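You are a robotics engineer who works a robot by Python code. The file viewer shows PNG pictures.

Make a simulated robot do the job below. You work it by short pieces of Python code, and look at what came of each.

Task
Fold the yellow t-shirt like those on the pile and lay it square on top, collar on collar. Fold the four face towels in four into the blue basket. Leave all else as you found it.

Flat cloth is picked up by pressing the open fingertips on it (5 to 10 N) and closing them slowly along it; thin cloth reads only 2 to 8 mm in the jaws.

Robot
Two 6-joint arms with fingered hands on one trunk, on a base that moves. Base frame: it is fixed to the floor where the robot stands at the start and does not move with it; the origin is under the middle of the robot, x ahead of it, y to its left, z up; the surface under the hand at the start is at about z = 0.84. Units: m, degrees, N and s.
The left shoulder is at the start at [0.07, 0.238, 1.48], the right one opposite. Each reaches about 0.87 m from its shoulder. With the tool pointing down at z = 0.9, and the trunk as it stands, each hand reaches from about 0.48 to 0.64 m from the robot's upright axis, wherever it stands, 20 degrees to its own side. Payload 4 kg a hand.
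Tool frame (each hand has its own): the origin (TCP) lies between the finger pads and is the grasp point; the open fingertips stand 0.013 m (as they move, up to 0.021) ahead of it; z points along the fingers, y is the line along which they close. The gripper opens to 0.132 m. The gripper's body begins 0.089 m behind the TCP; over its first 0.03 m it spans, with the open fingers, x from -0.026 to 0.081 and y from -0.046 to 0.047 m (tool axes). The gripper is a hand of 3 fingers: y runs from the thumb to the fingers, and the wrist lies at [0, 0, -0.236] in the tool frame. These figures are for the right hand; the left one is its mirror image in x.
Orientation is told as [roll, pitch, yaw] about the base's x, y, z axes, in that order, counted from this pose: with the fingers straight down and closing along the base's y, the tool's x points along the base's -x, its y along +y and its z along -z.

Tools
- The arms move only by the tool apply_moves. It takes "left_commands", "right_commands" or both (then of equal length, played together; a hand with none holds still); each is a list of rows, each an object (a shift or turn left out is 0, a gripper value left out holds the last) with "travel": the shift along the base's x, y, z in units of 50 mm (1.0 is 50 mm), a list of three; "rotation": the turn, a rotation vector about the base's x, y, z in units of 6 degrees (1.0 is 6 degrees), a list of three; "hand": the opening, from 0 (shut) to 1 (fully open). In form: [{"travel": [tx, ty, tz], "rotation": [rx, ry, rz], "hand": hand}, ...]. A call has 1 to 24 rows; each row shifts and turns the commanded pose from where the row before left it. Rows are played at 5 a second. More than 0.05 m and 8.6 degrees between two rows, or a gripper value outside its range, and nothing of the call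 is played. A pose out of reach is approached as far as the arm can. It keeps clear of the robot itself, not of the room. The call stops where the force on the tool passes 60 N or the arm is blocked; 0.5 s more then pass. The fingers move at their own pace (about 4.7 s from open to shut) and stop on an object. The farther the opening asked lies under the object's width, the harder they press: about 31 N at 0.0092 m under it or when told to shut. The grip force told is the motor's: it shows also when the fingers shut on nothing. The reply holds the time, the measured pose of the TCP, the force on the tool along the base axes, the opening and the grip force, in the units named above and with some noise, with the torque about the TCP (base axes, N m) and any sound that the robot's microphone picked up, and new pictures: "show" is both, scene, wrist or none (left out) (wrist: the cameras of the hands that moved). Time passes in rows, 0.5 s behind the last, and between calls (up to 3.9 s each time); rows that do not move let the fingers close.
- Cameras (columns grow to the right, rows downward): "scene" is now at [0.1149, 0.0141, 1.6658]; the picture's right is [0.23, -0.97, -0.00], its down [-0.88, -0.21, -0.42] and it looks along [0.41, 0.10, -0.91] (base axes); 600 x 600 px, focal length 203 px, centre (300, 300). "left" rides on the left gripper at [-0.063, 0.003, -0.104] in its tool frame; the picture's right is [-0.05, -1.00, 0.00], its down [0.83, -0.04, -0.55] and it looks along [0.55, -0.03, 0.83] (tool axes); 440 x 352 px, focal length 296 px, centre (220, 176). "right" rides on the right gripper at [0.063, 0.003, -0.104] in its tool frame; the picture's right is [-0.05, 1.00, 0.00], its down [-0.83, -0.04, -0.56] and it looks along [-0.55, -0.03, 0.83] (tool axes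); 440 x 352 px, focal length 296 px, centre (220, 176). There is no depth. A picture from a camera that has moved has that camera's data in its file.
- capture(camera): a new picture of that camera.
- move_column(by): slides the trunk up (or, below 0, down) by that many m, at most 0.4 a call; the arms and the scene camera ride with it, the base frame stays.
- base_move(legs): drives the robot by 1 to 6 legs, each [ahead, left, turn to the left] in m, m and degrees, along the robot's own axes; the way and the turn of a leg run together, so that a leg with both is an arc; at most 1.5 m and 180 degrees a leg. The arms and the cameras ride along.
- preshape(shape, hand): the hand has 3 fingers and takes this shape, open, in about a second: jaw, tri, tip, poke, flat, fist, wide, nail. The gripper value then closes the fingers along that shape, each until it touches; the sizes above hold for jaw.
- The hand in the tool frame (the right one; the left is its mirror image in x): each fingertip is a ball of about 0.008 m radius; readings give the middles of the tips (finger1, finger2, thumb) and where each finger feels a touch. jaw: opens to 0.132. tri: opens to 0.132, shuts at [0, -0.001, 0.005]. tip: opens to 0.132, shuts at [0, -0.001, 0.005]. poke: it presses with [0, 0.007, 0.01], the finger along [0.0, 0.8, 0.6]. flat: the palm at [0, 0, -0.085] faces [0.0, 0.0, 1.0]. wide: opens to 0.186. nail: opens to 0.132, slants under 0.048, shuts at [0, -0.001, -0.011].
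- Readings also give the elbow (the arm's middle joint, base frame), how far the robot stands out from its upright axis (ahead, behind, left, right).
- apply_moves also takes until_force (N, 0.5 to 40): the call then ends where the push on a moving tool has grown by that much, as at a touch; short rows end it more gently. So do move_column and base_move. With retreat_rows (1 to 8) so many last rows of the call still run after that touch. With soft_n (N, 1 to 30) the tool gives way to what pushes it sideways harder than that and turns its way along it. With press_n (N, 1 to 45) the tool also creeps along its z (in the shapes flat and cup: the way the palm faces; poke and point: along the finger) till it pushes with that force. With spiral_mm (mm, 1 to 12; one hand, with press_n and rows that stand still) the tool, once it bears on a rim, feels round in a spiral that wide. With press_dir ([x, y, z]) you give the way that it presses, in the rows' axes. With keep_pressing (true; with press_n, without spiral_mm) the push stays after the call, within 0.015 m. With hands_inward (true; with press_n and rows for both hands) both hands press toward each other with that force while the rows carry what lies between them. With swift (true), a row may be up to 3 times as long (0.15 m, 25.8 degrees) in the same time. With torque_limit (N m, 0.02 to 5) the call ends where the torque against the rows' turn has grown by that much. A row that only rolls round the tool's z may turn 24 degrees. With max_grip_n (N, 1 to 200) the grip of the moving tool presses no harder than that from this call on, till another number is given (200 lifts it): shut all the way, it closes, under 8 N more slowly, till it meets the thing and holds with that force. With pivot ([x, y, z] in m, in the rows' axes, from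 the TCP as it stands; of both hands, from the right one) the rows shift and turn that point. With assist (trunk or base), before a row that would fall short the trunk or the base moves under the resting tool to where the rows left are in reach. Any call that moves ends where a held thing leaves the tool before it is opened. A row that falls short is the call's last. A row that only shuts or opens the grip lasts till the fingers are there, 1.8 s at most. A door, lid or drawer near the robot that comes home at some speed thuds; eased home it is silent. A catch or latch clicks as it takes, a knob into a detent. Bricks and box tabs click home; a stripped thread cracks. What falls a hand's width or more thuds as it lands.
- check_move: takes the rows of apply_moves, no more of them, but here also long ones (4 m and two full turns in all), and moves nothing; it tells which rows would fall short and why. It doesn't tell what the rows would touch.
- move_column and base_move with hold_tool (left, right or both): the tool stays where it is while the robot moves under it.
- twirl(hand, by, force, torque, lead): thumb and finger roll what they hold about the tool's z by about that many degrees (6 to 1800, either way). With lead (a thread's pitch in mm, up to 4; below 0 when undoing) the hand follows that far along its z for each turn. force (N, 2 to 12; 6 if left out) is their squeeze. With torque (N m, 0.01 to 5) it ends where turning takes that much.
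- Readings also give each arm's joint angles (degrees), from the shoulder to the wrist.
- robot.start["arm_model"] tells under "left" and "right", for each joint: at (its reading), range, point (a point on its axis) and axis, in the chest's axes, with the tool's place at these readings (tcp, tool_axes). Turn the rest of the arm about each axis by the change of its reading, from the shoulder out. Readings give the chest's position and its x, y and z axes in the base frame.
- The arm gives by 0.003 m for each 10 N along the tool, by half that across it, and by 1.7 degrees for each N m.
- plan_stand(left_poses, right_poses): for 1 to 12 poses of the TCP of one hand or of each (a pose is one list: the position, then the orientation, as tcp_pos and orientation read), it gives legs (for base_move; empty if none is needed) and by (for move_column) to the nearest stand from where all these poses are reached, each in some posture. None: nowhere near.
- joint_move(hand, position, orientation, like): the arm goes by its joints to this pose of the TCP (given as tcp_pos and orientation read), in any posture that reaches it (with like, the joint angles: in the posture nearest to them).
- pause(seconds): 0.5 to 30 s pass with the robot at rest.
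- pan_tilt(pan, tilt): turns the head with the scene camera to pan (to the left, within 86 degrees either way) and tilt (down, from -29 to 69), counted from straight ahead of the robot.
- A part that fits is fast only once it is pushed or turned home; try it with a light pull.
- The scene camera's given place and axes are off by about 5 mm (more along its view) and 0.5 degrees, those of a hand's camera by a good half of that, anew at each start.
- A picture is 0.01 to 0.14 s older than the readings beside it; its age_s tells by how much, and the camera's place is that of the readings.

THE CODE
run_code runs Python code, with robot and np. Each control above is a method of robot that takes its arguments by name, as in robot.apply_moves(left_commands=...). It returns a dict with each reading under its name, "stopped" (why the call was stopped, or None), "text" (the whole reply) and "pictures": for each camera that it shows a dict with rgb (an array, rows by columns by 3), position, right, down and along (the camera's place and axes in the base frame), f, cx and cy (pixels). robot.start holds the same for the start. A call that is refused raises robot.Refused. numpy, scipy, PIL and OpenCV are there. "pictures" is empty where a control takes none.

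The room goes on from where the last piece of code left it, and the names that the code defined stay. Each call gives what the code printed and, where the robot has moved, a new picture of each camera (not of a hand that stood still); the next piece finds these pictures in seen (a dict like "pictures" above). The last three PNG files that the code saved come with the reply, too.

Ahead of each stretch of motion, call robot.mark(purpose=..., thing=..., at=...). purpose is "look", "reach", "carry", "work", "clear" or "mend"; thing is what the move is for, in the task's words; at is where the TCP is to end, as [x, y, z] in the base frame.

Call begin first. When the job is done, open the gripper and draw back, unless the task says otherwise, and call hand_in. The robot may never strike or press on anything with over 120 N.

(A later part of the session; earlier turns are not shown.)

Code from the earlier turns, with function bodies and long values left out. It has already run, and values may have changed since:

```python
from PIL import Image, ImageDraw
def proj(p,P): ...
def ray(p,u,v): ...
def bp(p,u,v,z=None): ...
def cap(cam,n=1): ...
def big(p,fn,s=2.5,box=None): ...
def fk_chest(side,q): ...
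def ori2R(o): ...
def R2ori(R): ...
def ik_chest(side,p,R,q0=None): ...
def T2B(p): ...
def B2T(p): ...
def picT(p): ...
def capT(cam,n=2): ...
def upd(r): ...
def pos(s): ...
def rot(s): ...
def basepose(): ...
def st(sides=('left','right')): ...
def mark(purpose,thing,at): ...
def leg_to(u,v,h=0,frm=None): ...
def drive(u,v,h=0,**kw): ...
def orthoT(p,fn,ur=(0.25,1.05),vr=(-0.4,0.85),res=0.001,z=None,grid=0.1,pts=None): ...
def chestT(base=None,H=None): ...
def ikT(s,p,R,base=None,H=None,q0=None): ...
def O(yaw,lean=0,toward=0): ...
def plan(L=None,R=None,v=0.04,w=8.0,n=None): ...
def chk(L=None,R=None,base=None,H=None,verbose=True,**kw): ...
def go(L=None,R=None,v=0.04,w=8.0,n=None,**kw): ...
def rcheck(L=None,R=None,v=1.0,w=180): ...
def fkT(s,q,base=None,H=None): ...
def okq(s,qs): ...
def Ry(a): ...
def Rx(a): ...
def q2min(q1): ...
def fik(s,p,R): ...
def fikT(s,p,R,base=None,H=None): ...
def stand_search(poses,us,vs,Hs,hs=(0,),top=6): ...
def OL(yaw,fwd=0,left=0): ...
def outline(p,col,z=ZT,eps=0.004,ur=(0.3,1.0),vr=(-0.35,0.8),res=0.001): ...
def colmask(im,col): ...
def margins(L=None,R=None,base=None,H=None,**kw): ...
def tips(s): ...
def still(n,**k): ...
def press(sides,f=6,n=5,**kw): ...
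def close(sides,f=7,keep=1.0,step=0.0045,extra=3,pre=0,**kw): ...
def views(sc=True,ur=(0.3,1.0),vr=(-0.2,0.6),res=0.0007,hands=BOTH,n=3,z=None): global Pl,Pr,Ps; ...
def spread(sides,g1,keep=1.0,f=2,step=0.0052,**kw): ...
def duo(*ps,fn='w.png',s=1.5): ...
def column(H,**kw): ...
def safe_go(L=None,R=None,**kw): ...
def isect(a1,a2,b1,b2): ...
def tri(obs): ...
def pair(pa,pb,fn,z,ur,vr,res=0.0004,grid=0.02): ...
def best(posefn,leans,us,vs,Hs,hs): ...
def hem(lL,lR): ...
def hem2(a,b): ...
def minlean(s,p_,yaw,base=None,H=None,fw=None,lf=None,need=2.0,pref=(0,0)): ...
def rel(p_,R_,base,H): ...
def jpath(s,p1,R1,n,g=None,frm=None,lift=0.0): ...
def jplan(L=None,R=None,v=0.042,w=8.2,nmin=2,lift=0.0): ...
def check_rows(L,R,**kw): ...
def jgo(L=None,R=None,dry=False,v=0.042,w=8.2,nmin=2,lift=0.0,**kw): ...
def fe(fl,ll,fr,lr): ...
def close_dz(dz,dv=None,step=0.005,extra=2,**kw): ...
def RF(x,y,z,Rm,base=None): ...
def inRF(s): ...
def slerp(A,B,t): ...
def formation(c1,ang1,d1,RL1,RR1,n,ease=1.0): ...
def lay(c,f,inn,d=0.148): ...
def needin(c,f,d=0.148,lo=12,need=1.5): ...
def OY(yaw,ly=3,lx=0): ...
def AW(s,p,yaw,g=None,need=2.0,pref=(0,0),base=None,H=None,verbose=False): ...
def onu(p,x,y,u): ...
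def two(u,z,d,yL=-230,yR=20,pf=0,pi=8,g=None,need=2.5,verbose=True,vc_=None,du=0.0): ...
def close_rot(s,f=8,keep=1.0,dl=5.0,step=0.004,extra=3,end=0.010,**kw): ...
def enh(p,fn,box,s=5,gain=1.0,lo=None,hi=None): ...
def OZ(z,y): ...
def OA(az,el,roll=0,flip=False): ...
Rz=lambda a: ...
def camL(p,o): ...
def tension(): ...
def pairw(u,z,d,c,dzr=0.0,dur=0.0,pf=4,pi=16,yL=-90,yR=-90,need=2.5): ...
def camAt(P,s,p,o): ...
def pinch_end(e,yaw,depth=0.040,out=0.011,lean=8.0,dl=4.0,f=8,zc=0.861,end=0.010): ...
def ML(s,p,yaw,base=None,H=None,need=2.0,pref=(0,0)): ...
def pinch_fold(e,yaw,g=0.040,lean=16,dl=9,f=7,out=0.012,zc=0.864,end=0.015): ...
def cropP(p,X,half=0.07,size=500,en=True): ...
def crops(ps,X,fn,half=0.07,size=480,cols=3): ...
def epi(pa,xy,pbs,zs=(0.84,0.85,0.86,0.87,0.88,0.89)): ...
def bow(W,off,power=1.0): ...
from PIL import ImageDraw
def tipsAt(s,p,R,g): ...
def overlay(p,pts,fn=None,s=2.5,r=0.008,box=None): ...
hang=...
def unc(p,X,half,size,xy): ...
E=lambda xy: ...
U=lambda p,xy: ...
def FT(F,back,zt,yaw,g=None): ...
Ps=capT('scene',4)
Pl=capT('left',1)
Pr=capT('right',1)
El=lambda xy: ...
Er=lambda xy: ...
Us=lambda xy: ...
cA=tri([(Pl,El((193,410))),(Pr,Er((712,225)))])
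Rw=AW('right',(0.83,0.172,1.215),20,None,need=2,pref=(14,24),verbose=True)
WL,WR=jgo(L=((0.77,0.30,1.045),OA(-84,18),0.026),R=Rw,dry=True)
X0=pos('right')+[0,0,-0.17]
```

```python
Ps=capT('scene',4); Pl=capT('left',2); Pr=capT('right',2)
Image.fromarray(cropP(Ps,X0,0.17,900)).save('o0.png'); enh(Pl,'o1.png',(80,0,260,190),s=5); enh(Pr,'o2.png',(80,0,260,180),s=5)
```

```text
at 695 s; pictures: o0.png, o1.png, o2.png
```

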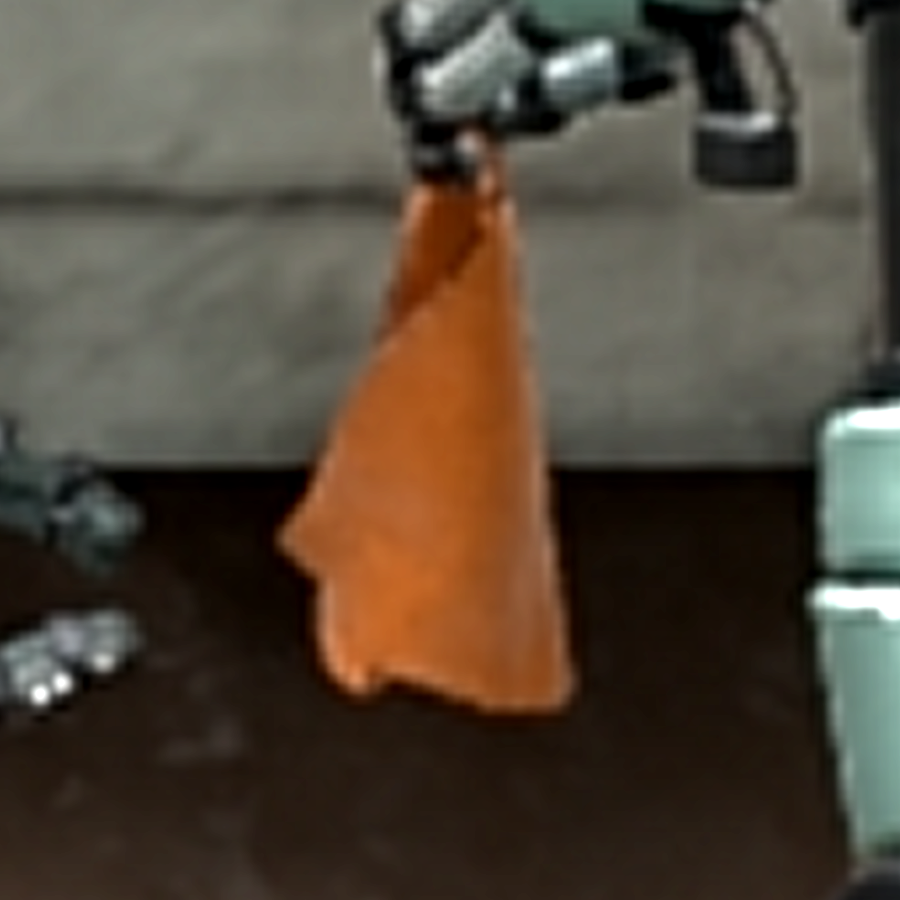

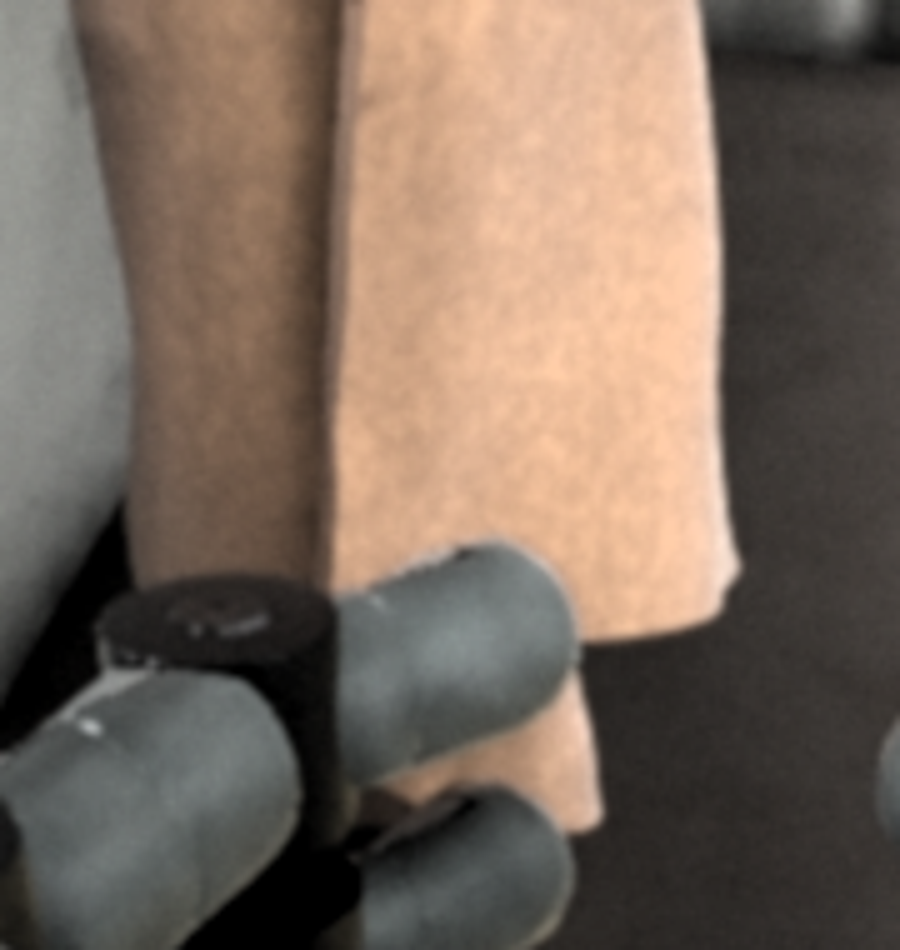

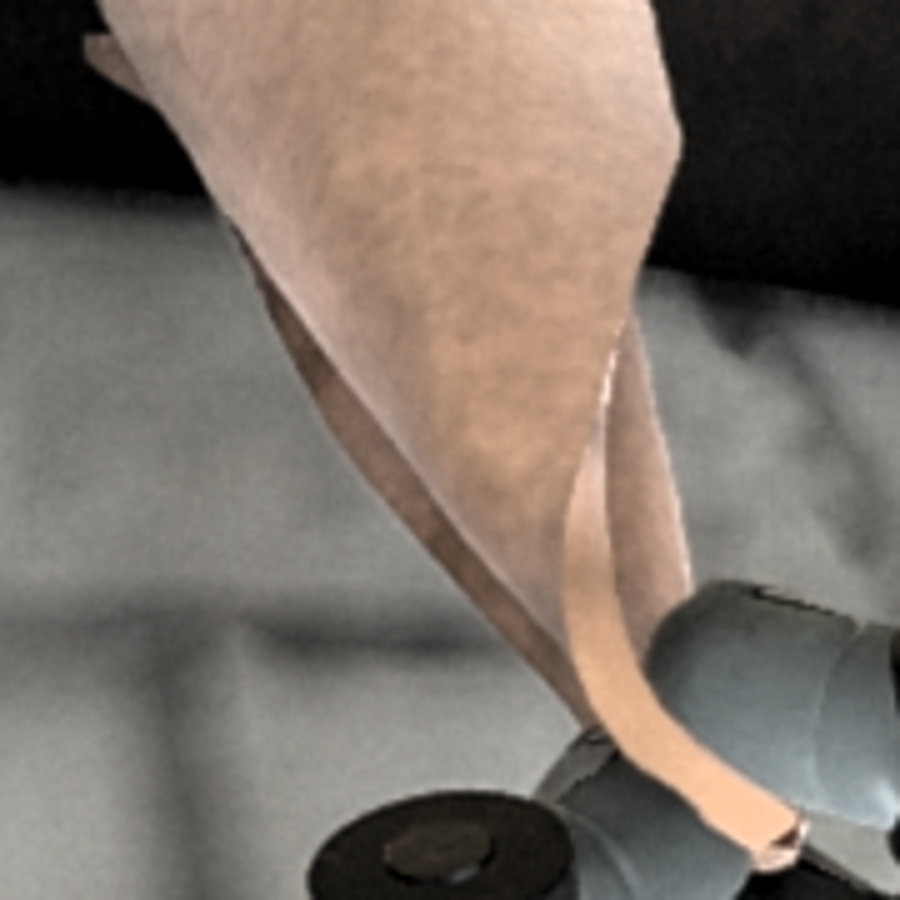

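```python
E5=lambda xy:(xy[0]/5+79.6,xy[1]/5-0.4); Us=lambda xy: unc(Ps,X0,0.17,900,xy)
cA=tri([(Ps,Us((276,542))),(Pr,E5((682,148)))]); print(cA,(proj(Pl,cA[0])[0]-[80,0])*5)
for z in (0.98,0.99,1.0,1.01,1.02):
    X=bp(Ps,*Us((276,542)),z); print(z,X.round(3),((proj(Pl,X)[0]-[80,0])*5).round(),((proj(Pr,X)[0]-[80,0])*5).round())
print('edge')
for xy in [(305,490),(330,430),(360,375)]:
    for z in np.arange(1.0,1.13,0.005):
        X=bp(Ps,*Us(xy),z); q=(proj(Pl,X)[0]-[80,0])*5
        if abs(q[0]-(328+(600-q[1])*0.035))<22: print(xy,X.round(3),q.round(),((proj(Pr,X)[0]-[80,0])*5).round())
print('bottom bulge',tri([(Ps,Us((500,712))),(Pl,E5((715,610)))]),tri([(Ps,Us((400,680))),(Pl,E5((600,640)))]))
print('low tip',tri([(Ps,Us((358,692))),(Pl,E5((600,828)))]))
```

```text
(array([0.8503, 0.2469, 0.9906]), [5.3, 25.3]) [135.66675931 721.04175318]
0.98 [0.833 0.238 0.98 ] [297. 742.] [ 615. -109.]
0.99 [0.826 0.238 0.99 ] [335. 698.] [ 641. -128.]
1.0 [0.819 0.237 1.   ] [375. 650.] [ 669. -149.]
1.01 [0.812 0.237 1.01 ] [419. 598.] [ 699. -171.]
1.02 [0.805 0.237 1.02 ] [467. 541.] [ 732. -195.]
edge
(305, 490) [0.826 0.226 1.025] [320. 433.] [641. -62.]
(305, 490) [0.822 0.226 1.03 ] [343. 402.] [657. -73.]
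(330, 430) [0.82  0.217 1.07 ] [332.  20.] [689.  14.]
(330, 430) [0.816 0.217 1.075] [361. -28.] [710.   2.]
(360, 375) [0.814 0.207 1.11 ] [ 370. -512.] [737.  88.]
bottom bulge (array([0.78  , 0.1478, 0.9359]), [0.0, 0.1]) (array([0.7921, 0.186 , 0.9536]), [1.7, 7.9])
low tip (array([0.794 , 0.2041, 0.9293]), [0.1, 0.6])
at 695 s; pictures: none, as the robot has not moved
```

```python
for az in (-78,-86,-94): print(az,[round(float(fikT('left',p,OA(az,20))[1]),1) for p in [(0.795,0.29,1.02),(0.795,0.21,1.0)]])
Rw=AW('right',(0.828,0.172,1.22),50,None,need=2,pref=(14,24),verbose=True)
safe_go([((0.79,0.295,1.03),OA(-84,20),0.026)],[Rw],n=5); st()
hang(); hang(n=1); X0=pos('right')+[0,0,-0.17]
Image.fromarray(cropP(Ps,X0,0.17,900)).save('o0.png'); enh(Pl,'o1.png',(110,0,310,200),s=5)
```

```text
-78 [10.7, 7.5]
-86 [3.2, -14.7]
-94 [-20.9, -26.8]
right [0.828 0.172 1.22 ] 50 14 24
left pos [0.7906 0.2948 1.0295] ori [ -0.4 -70.  -83.4] F [ 0.9 -0.3  0.5] open 0.0253 grip 0.1 q [31.6, 4.8, 0.0, 41.2, 75.8, -81.8, -15.3]
right pos [0.8278 0.1724 1.2199] ori [  5.1 -27.5  49.1] F [-1.3  0.4  0.8] open 0.006 grip 31.1 q [39.1, -13.3, 0.0, 87.2, 12.5, -109.2, -127.7]
t 696.9 base [ 0.208  0.23  -0.2  ] H 1.4898 stopped: None
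at 701 s; pictures: scene, right, left, w.png, o0.png, o1.png
```

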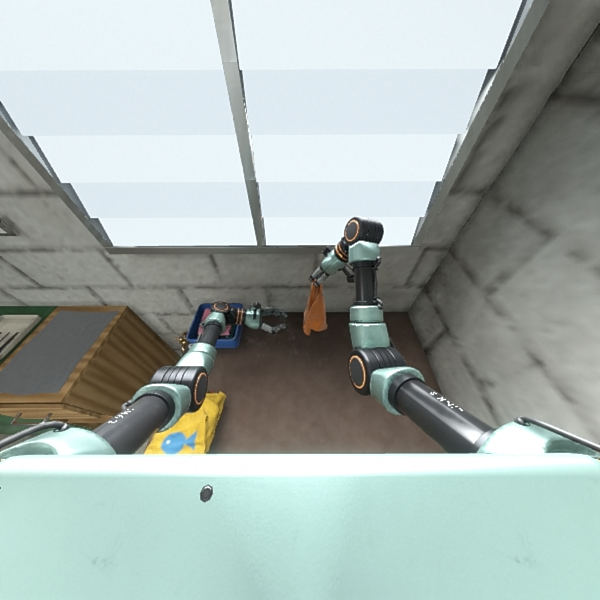

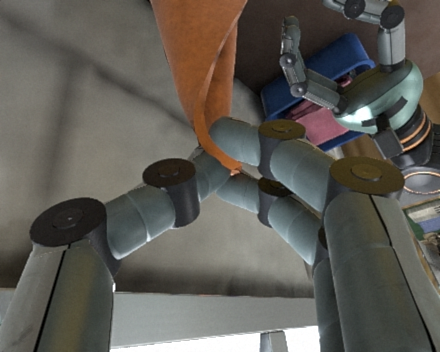

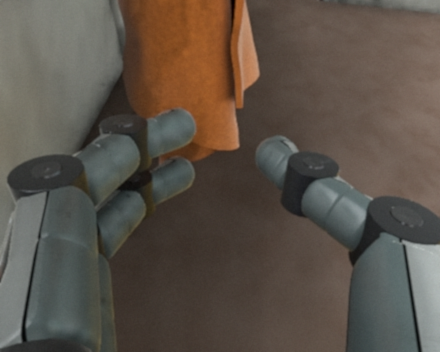

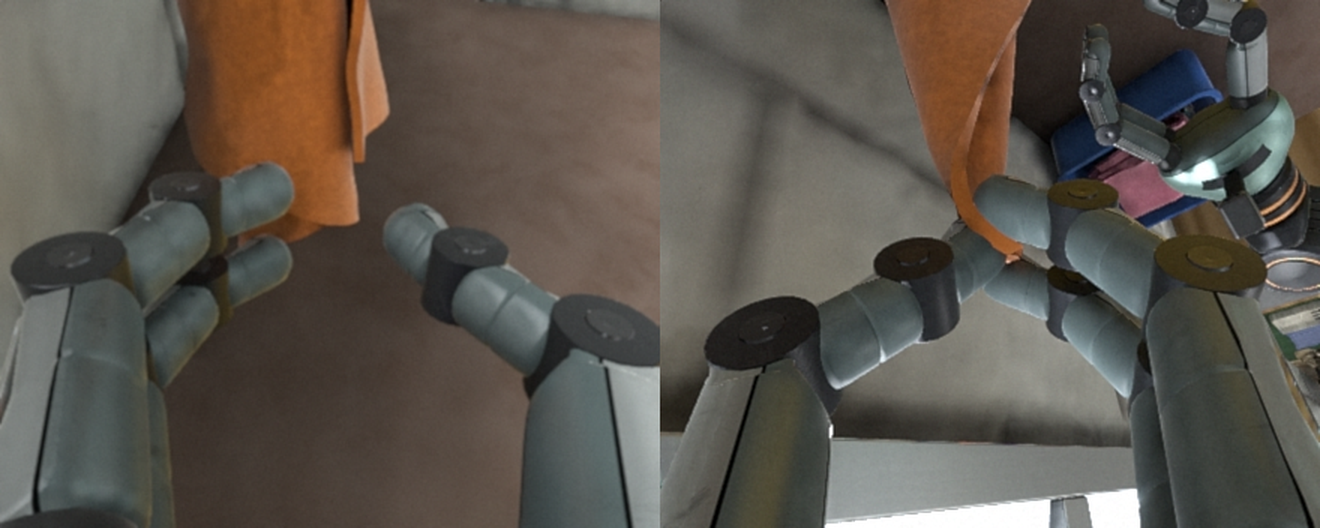

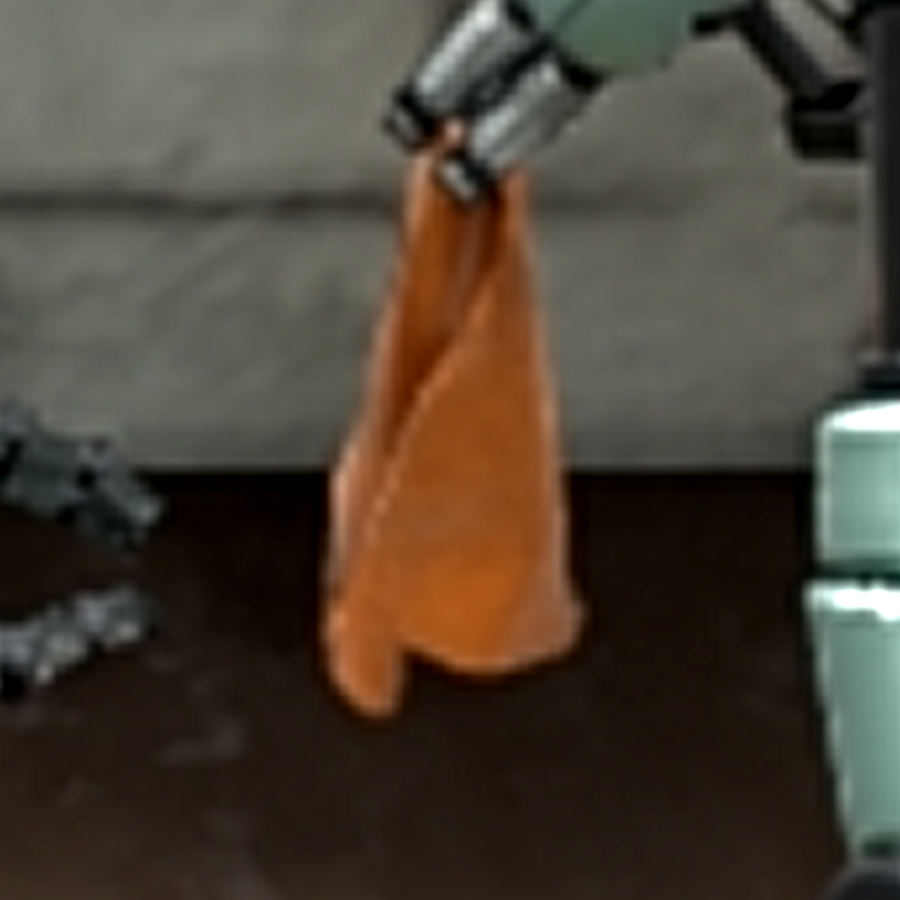

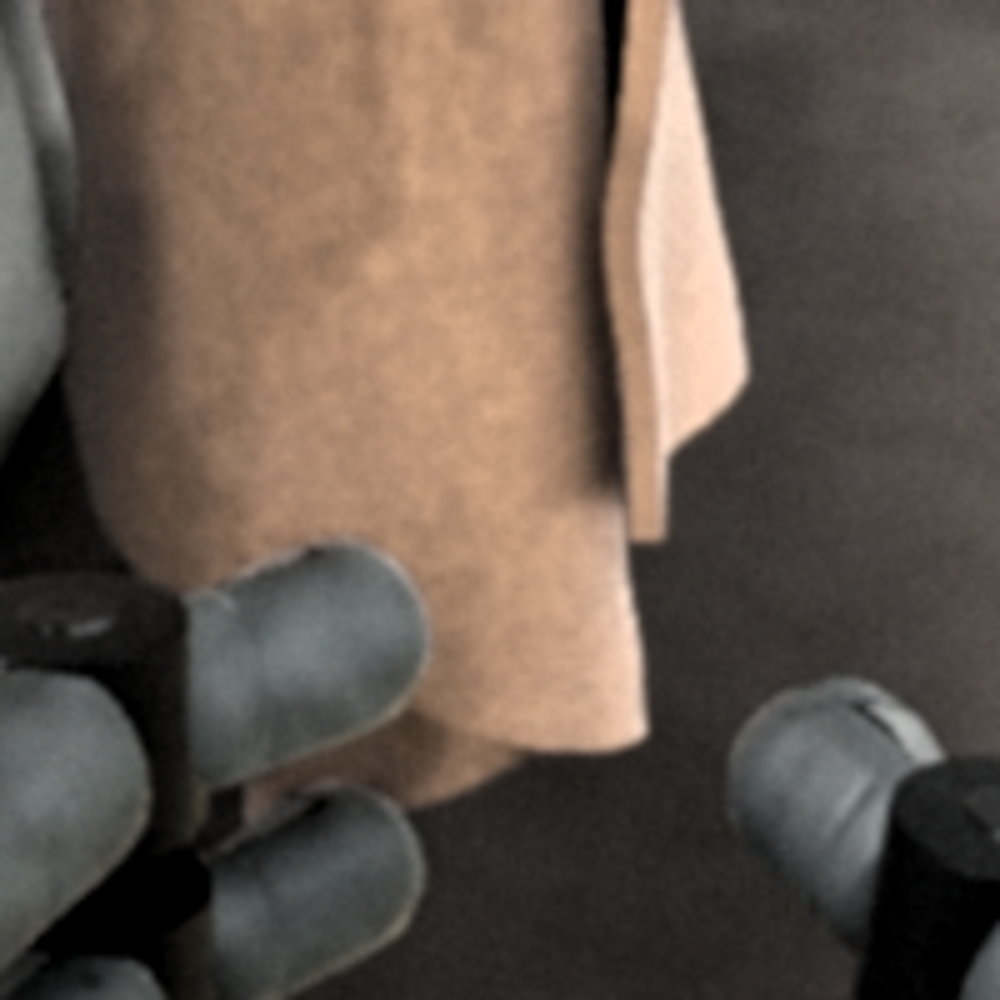

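```python
Ps=capT('scene',10); Pl=capT('left',2)
E5=lambda xy:(xy[0]/5+109.6,xy[1]/5-0.4)
Xc=np.array([0.80,0.19,0.99]); I=Image.fromarray(cropP(Ps,Xc,0.09,900)); D=ImageDraw.Draw(I); c0,d0=proj(Ps,Xc); h0=0.09*Ps['f']/d0
for xy,col in [((648,540),(0,255,0)),((622,230),(0,255,255)),((645,10),(255,255,0)),((645,735),(255,0,255)),((748,378),(255,255,255))]:
    out=[]
    for v_ in np.arange(0.13,0.25,0.01):
        d=ray(Pl,*E5(xy)); X=Pl['position']+d*(v_-Pl['position'][1])/d[1]; q=(proj(Ps,X)[0]-c0+h0)/(2*h0)*900
        D.ellipse([q[0]-2,q[1]-2,q[0]+2,q[1]+2],fill=col if abs(v_-0.2)>1e-6 else (0,0,0)); out.append(X.round(3).tolist())
    print(xy,out[5],out[7],out[9])
I.save('o0.png')
```

```text
(648, 540) [0.786, 0.18, 0.962] [0.786, 0.2, 0.979] [0.786, 0.22, 0.996]
(622, 230) [0.795, 0.18, 1.015] [0.794, 0.2, 1.027] [0.793, 0.22, 1.038]
(645, 10) [0.795, 0.18, 1.043] [0.794, 0.2, 1.052] [0.793, 0.22, 1.06]
(645, 735) [0.782, 0.18, 0.915] [0.782, 0.2, 0.937] [0.783, 0.22, 0.959]
(748, 378) [0.775, 0.18, 0.995] [0.776, 0.2, 1.008] [0.777, 0.22, 1.022]
at 701 s; pictures: o0.png
```

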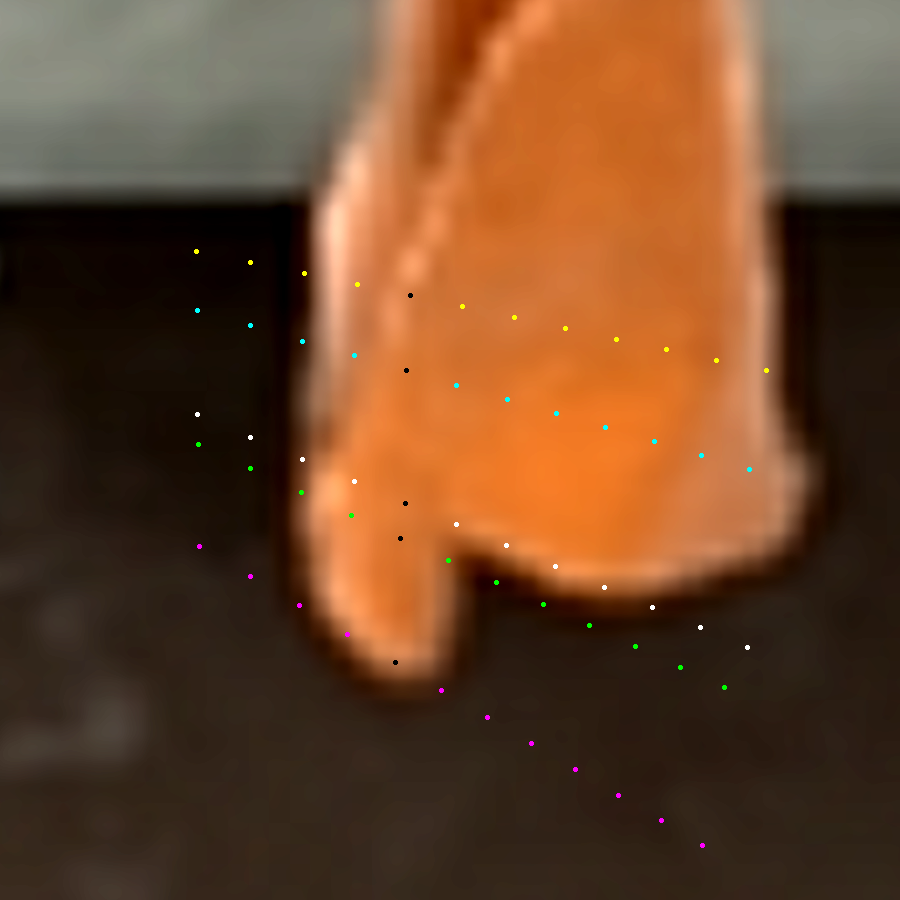

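```python
Rw=AW('right',(0.805,0.165,1.222),15,None,need=2,pref=(14,24),verbose=True)
safe_go([((0.785,0.285,1.028),OA(-81,20),0.028)],[Rw],n=5); st()
hang(); hang(n=1); X0=pos('right')+[0,0,-0.17]
Image.fromarray(cropP(Ps,X0,0.17,900)).save('o0.png'); enh(Pl,'o1.png',(110,0,310,200),s=5)
```

```text
right [0.805 0.165 1.222] 15 14 26
left pos [0.7838 0.2848 1.029 ] ori [  1.3 -69.8 -82.4] F [1.  0.3 0.5] open 0.0269 grip 0.1 q [26.4, 3.8, 0.0, 49.7, 75.1, -79.1, -11.5]
right pos [0.8043 0.1652 1.2227] ori [ 22.3 -19.4  11. ] F [-1.3  0.6  0.7] open 0.006 grip 31.0 q [35.7, -12.4, 0.0, 93.7, 15.1, -112.4, -91.3]
t 703.2 base [ 0.208  0.23  -0.2  ] H 1.4898 stopped: None
at 706 s; pictures: scene, right, left, w.png, o0.png, o1.png
```

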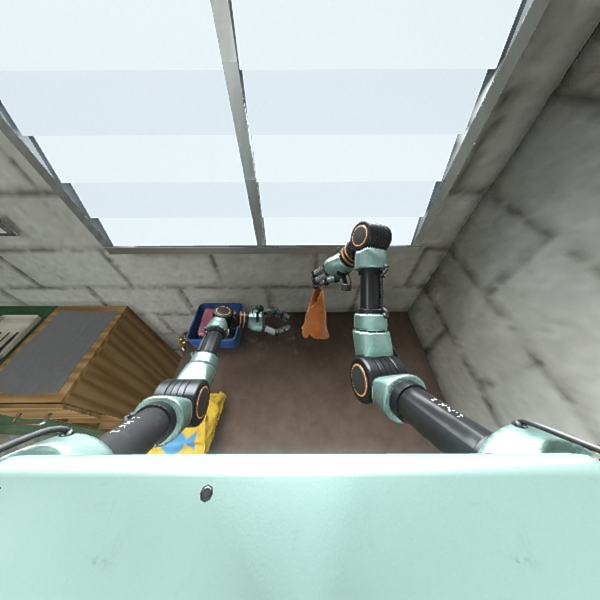

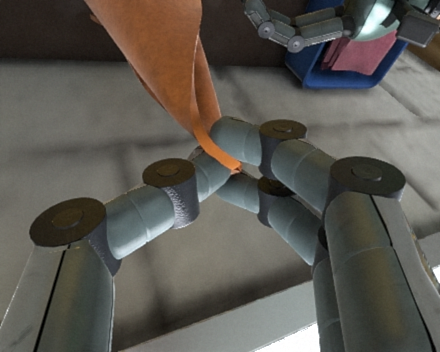

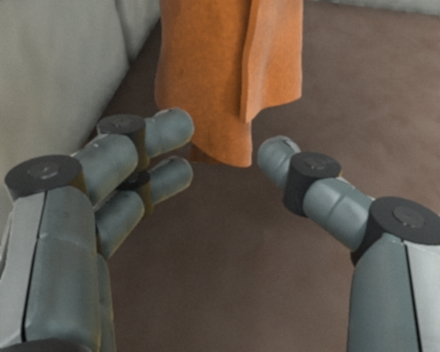

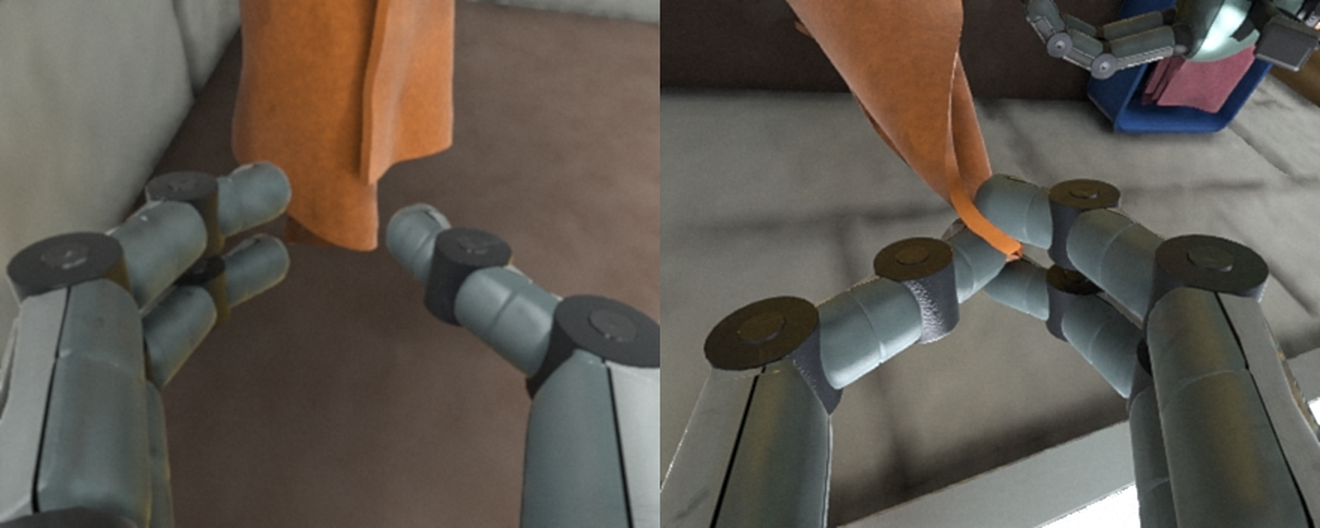

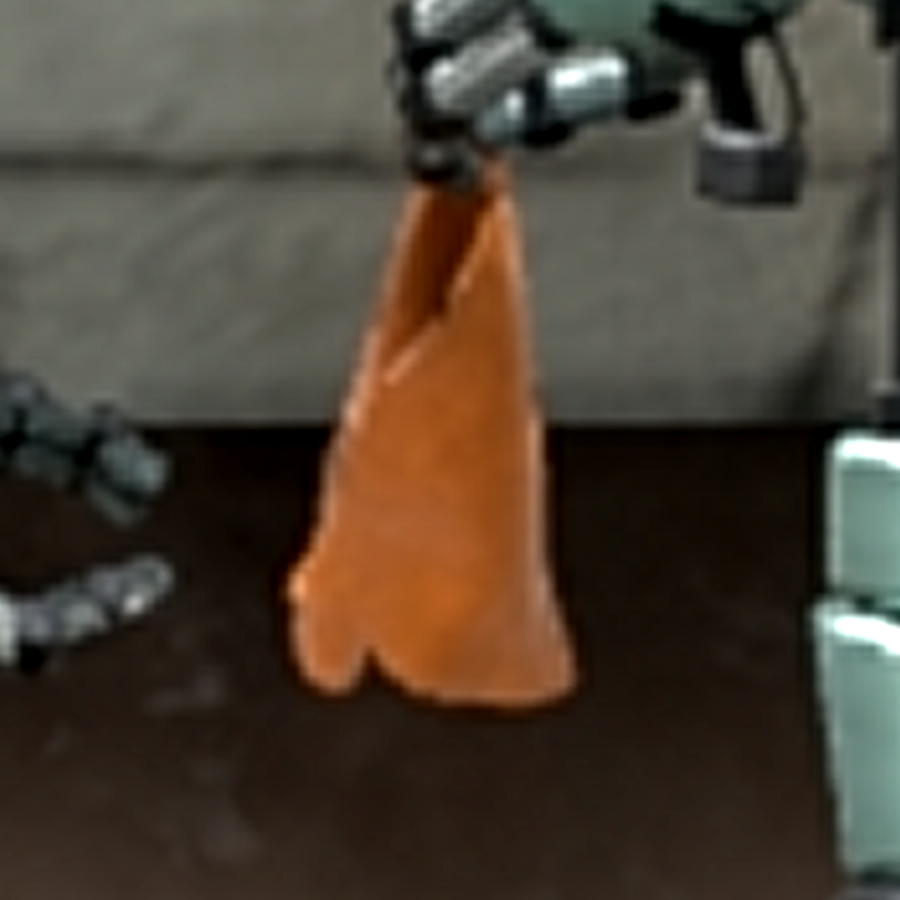

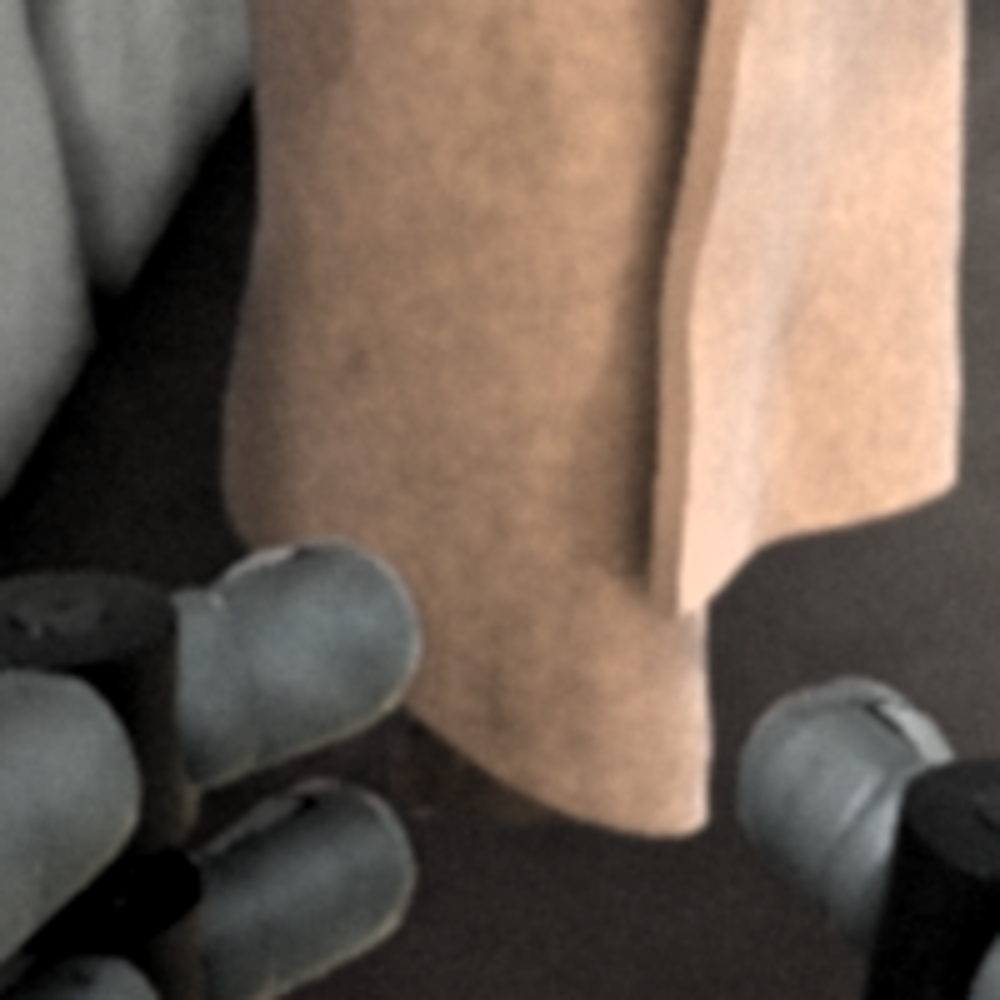

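```python
def epis(Xc,half,items,vs=np.arange(0.15,0.26,0.01),ref=0.22):
    I=Image.fromarray(cropP(Ps,Xc,half,900)); D=ImageDraw.Draw(I); c0,d0=proj(Ps,np.array(Xc)); h0=half*Ps['f']/d0
    for xy,col in items:
        out={}
        for v_ in vs:
            d=ray(Pl,*xy); X=Pl['position']+d*(v_-Pl['position'][1])/d[1]; q=(proj(Ps,X)[0]-c0+h0)/(2*h0)*900
            D.ellipse([q[0]-2,q[1]-2,q[0]+2,q[1]+2],fill=col if abs(v_-ref)>1e-6 else (0,0,0)); out[round(float(v_),2)]=X.round(3).tolist()
        print(np.round(xy),[out[round(ref+k,2)] for k in (-0.02,0,0.02)])
    I.save('o0.png')
Ps=capT('scene',12); Pl=capT('left',2); Pr=capT('right',2)
epis((0.78,0.19,0.99),0.09,[(E5((668,608)),(0,255,0)),(E5((680,300)),(0,255,255)),(E5((730,10)),(255,255,0)),(E5((705,828)),(255,0,255)),(E5((955,485)),(255,255,255)),(E5((760,548)),(255,0,0))])
enh(Pr,'o1.png',(80,0,330,180),s=4)
```

```text
[243. 121.] [[0.78, 0.2, 0.975], [0.779, 0.22, 0.994], [0.778, 0.24, 1.012]]
[246.  60.] [[0.783, 0.2, 1.024], [0.782, 0.22, 1.036], [0.781, 0.24, 1.049]]
[256.   2.] [[0.782, 0.2, 1.056], [0.781, 0.22, 1.065], [0.78, 0.24, 1.073]]
[251. 165.] [[0.768, 0.2, 0.927], [0.769, 0.22, 0.951], [0.77, 0.24, 0.976]]
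[301.  97.] [[0.746, 0.2, 1.003], [0.749, 0.22, 1.018], [0.753, 0.24, 1.034]]
[262. 109.] [[0.768, 0.2, 0.989], [0.769, 0.22, 1.005], [0.77, 0.24, 1.022]]
at 706 s; pictures: o0.png, o1.png
```

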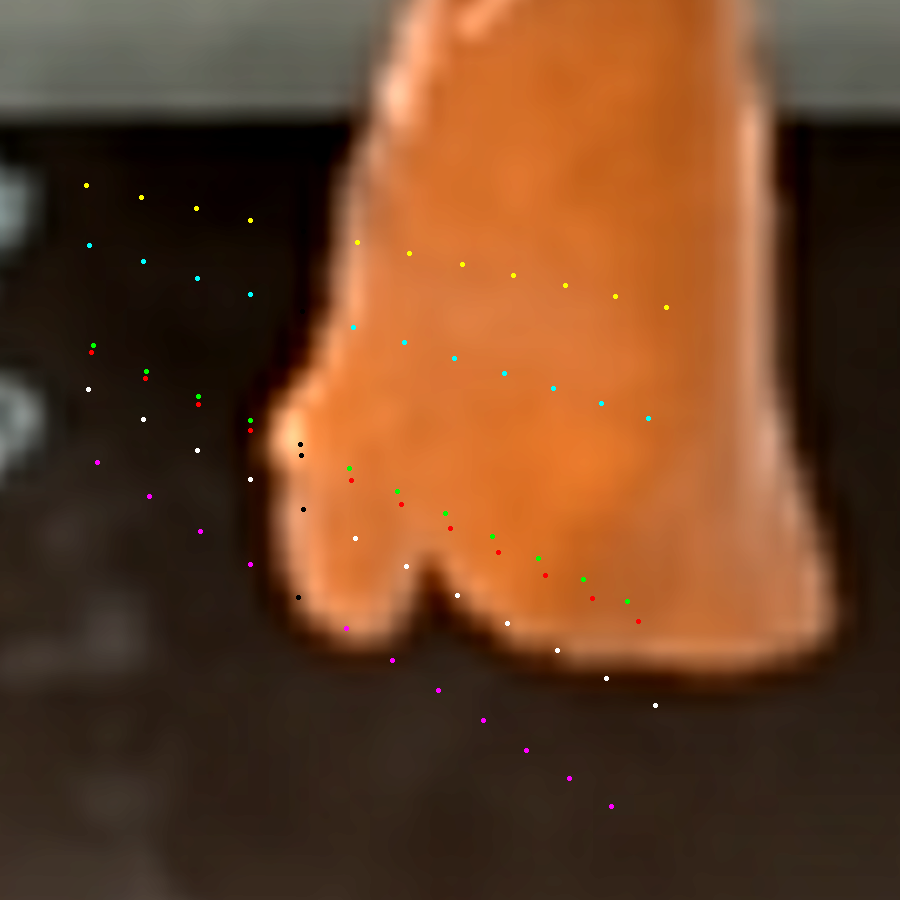

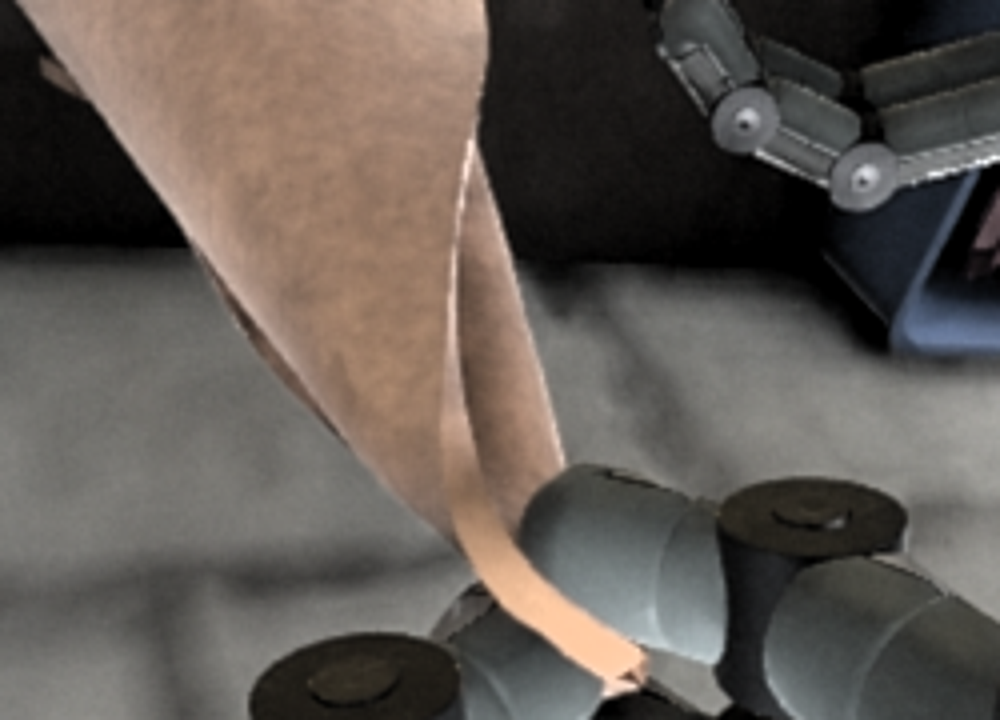

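```python
RL=OA(-82,20)
L=[((0.778,0.242,1.017),RL,0.026),((0.774,0.217,1.015),RL,0.026),((0.771,0.198,1.014),RL,0.026)]
print(margins(L,None))
safe_go(L,None,v=[0.022,0.013,0.010]); st(['left'])
Pl=capT('left',1); Pr=capT('right',1); duo(Pl,Pr)
Ps=capT('scene',6); Image.fromarray(cropP(Ps,(0.78,0.2,1.0),0.09,800)).save('o0.png'); enh(Pl,'o1.png',(110,30,330,280),s=4)
```

```text
{'left': (6.4, 3, 4)}
left pos [0.7716 0.1971 1.0135] ori [ -0.5 -69.7 -81.2] F [0.9 0.2 0.4] open 0.0253 grip 0.1 q [25.8, -5.2, 0.0, 47.5, 68.4, -73.2, -11.9]
t 707.7 base [ 0.208  0.23  -0.2  ] H 1.4898 stopped: None
at 710 s; pictures: scene, left, w.png, o0.png, o1.png
```

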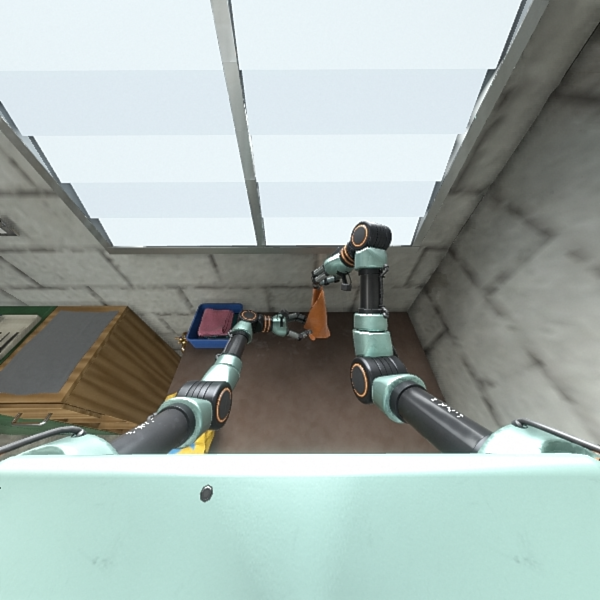

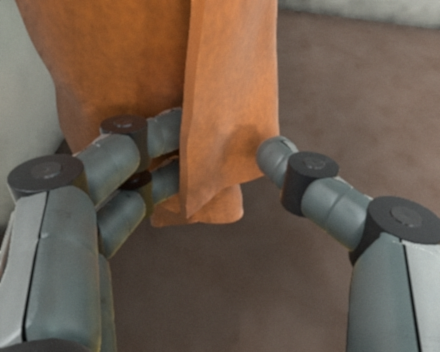

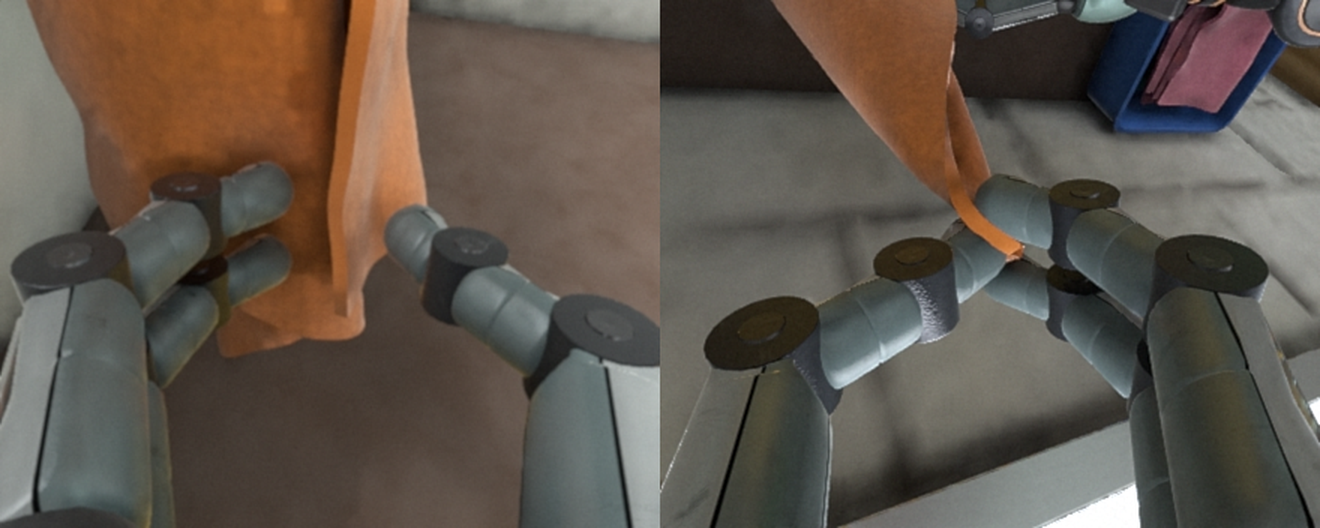

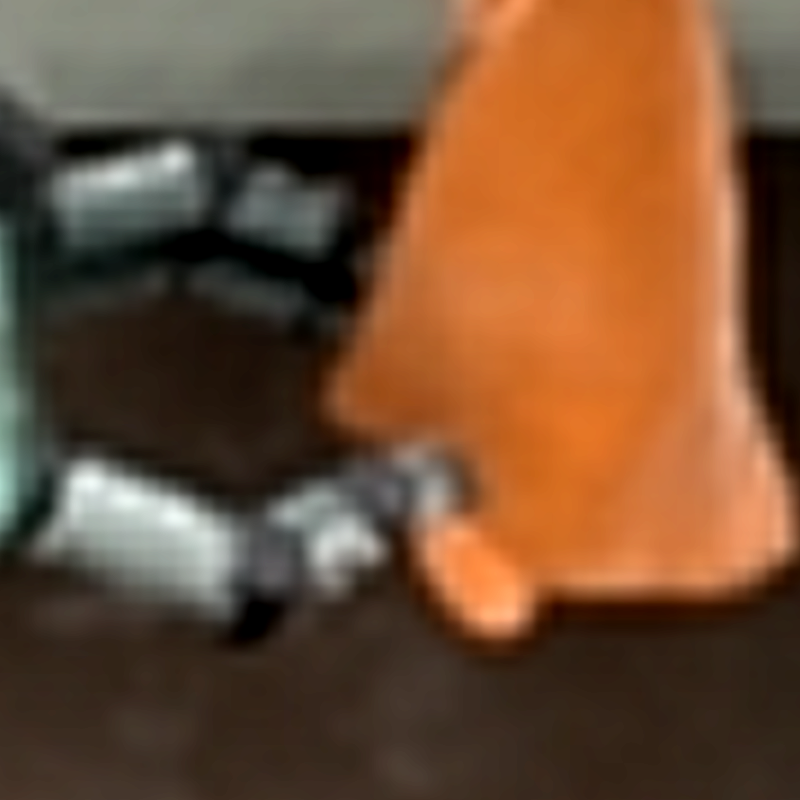

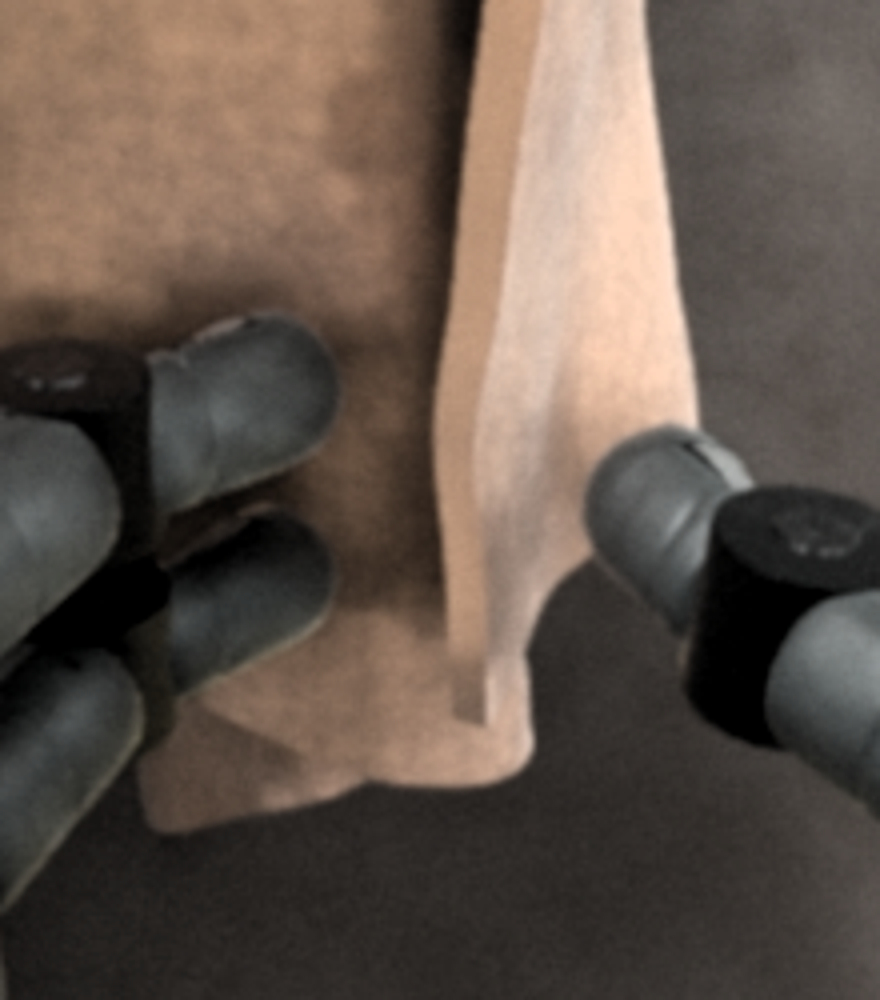

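```python
ims=[]
for i in range(3):
    Pl=capT('left',1); Ps=capT('scene',3); ims.append(Pl)
duo(*ims,s=1.1)
Image.fromarray(cropP(Ps,(0.78,0.2,1.0),0.09,800)).save('o0.png'); enh(Pl,'o1.png',(110,30,330,280),s=4)
```

```text
at 710 s; pictures: w.png, o0.png, o1.png
```

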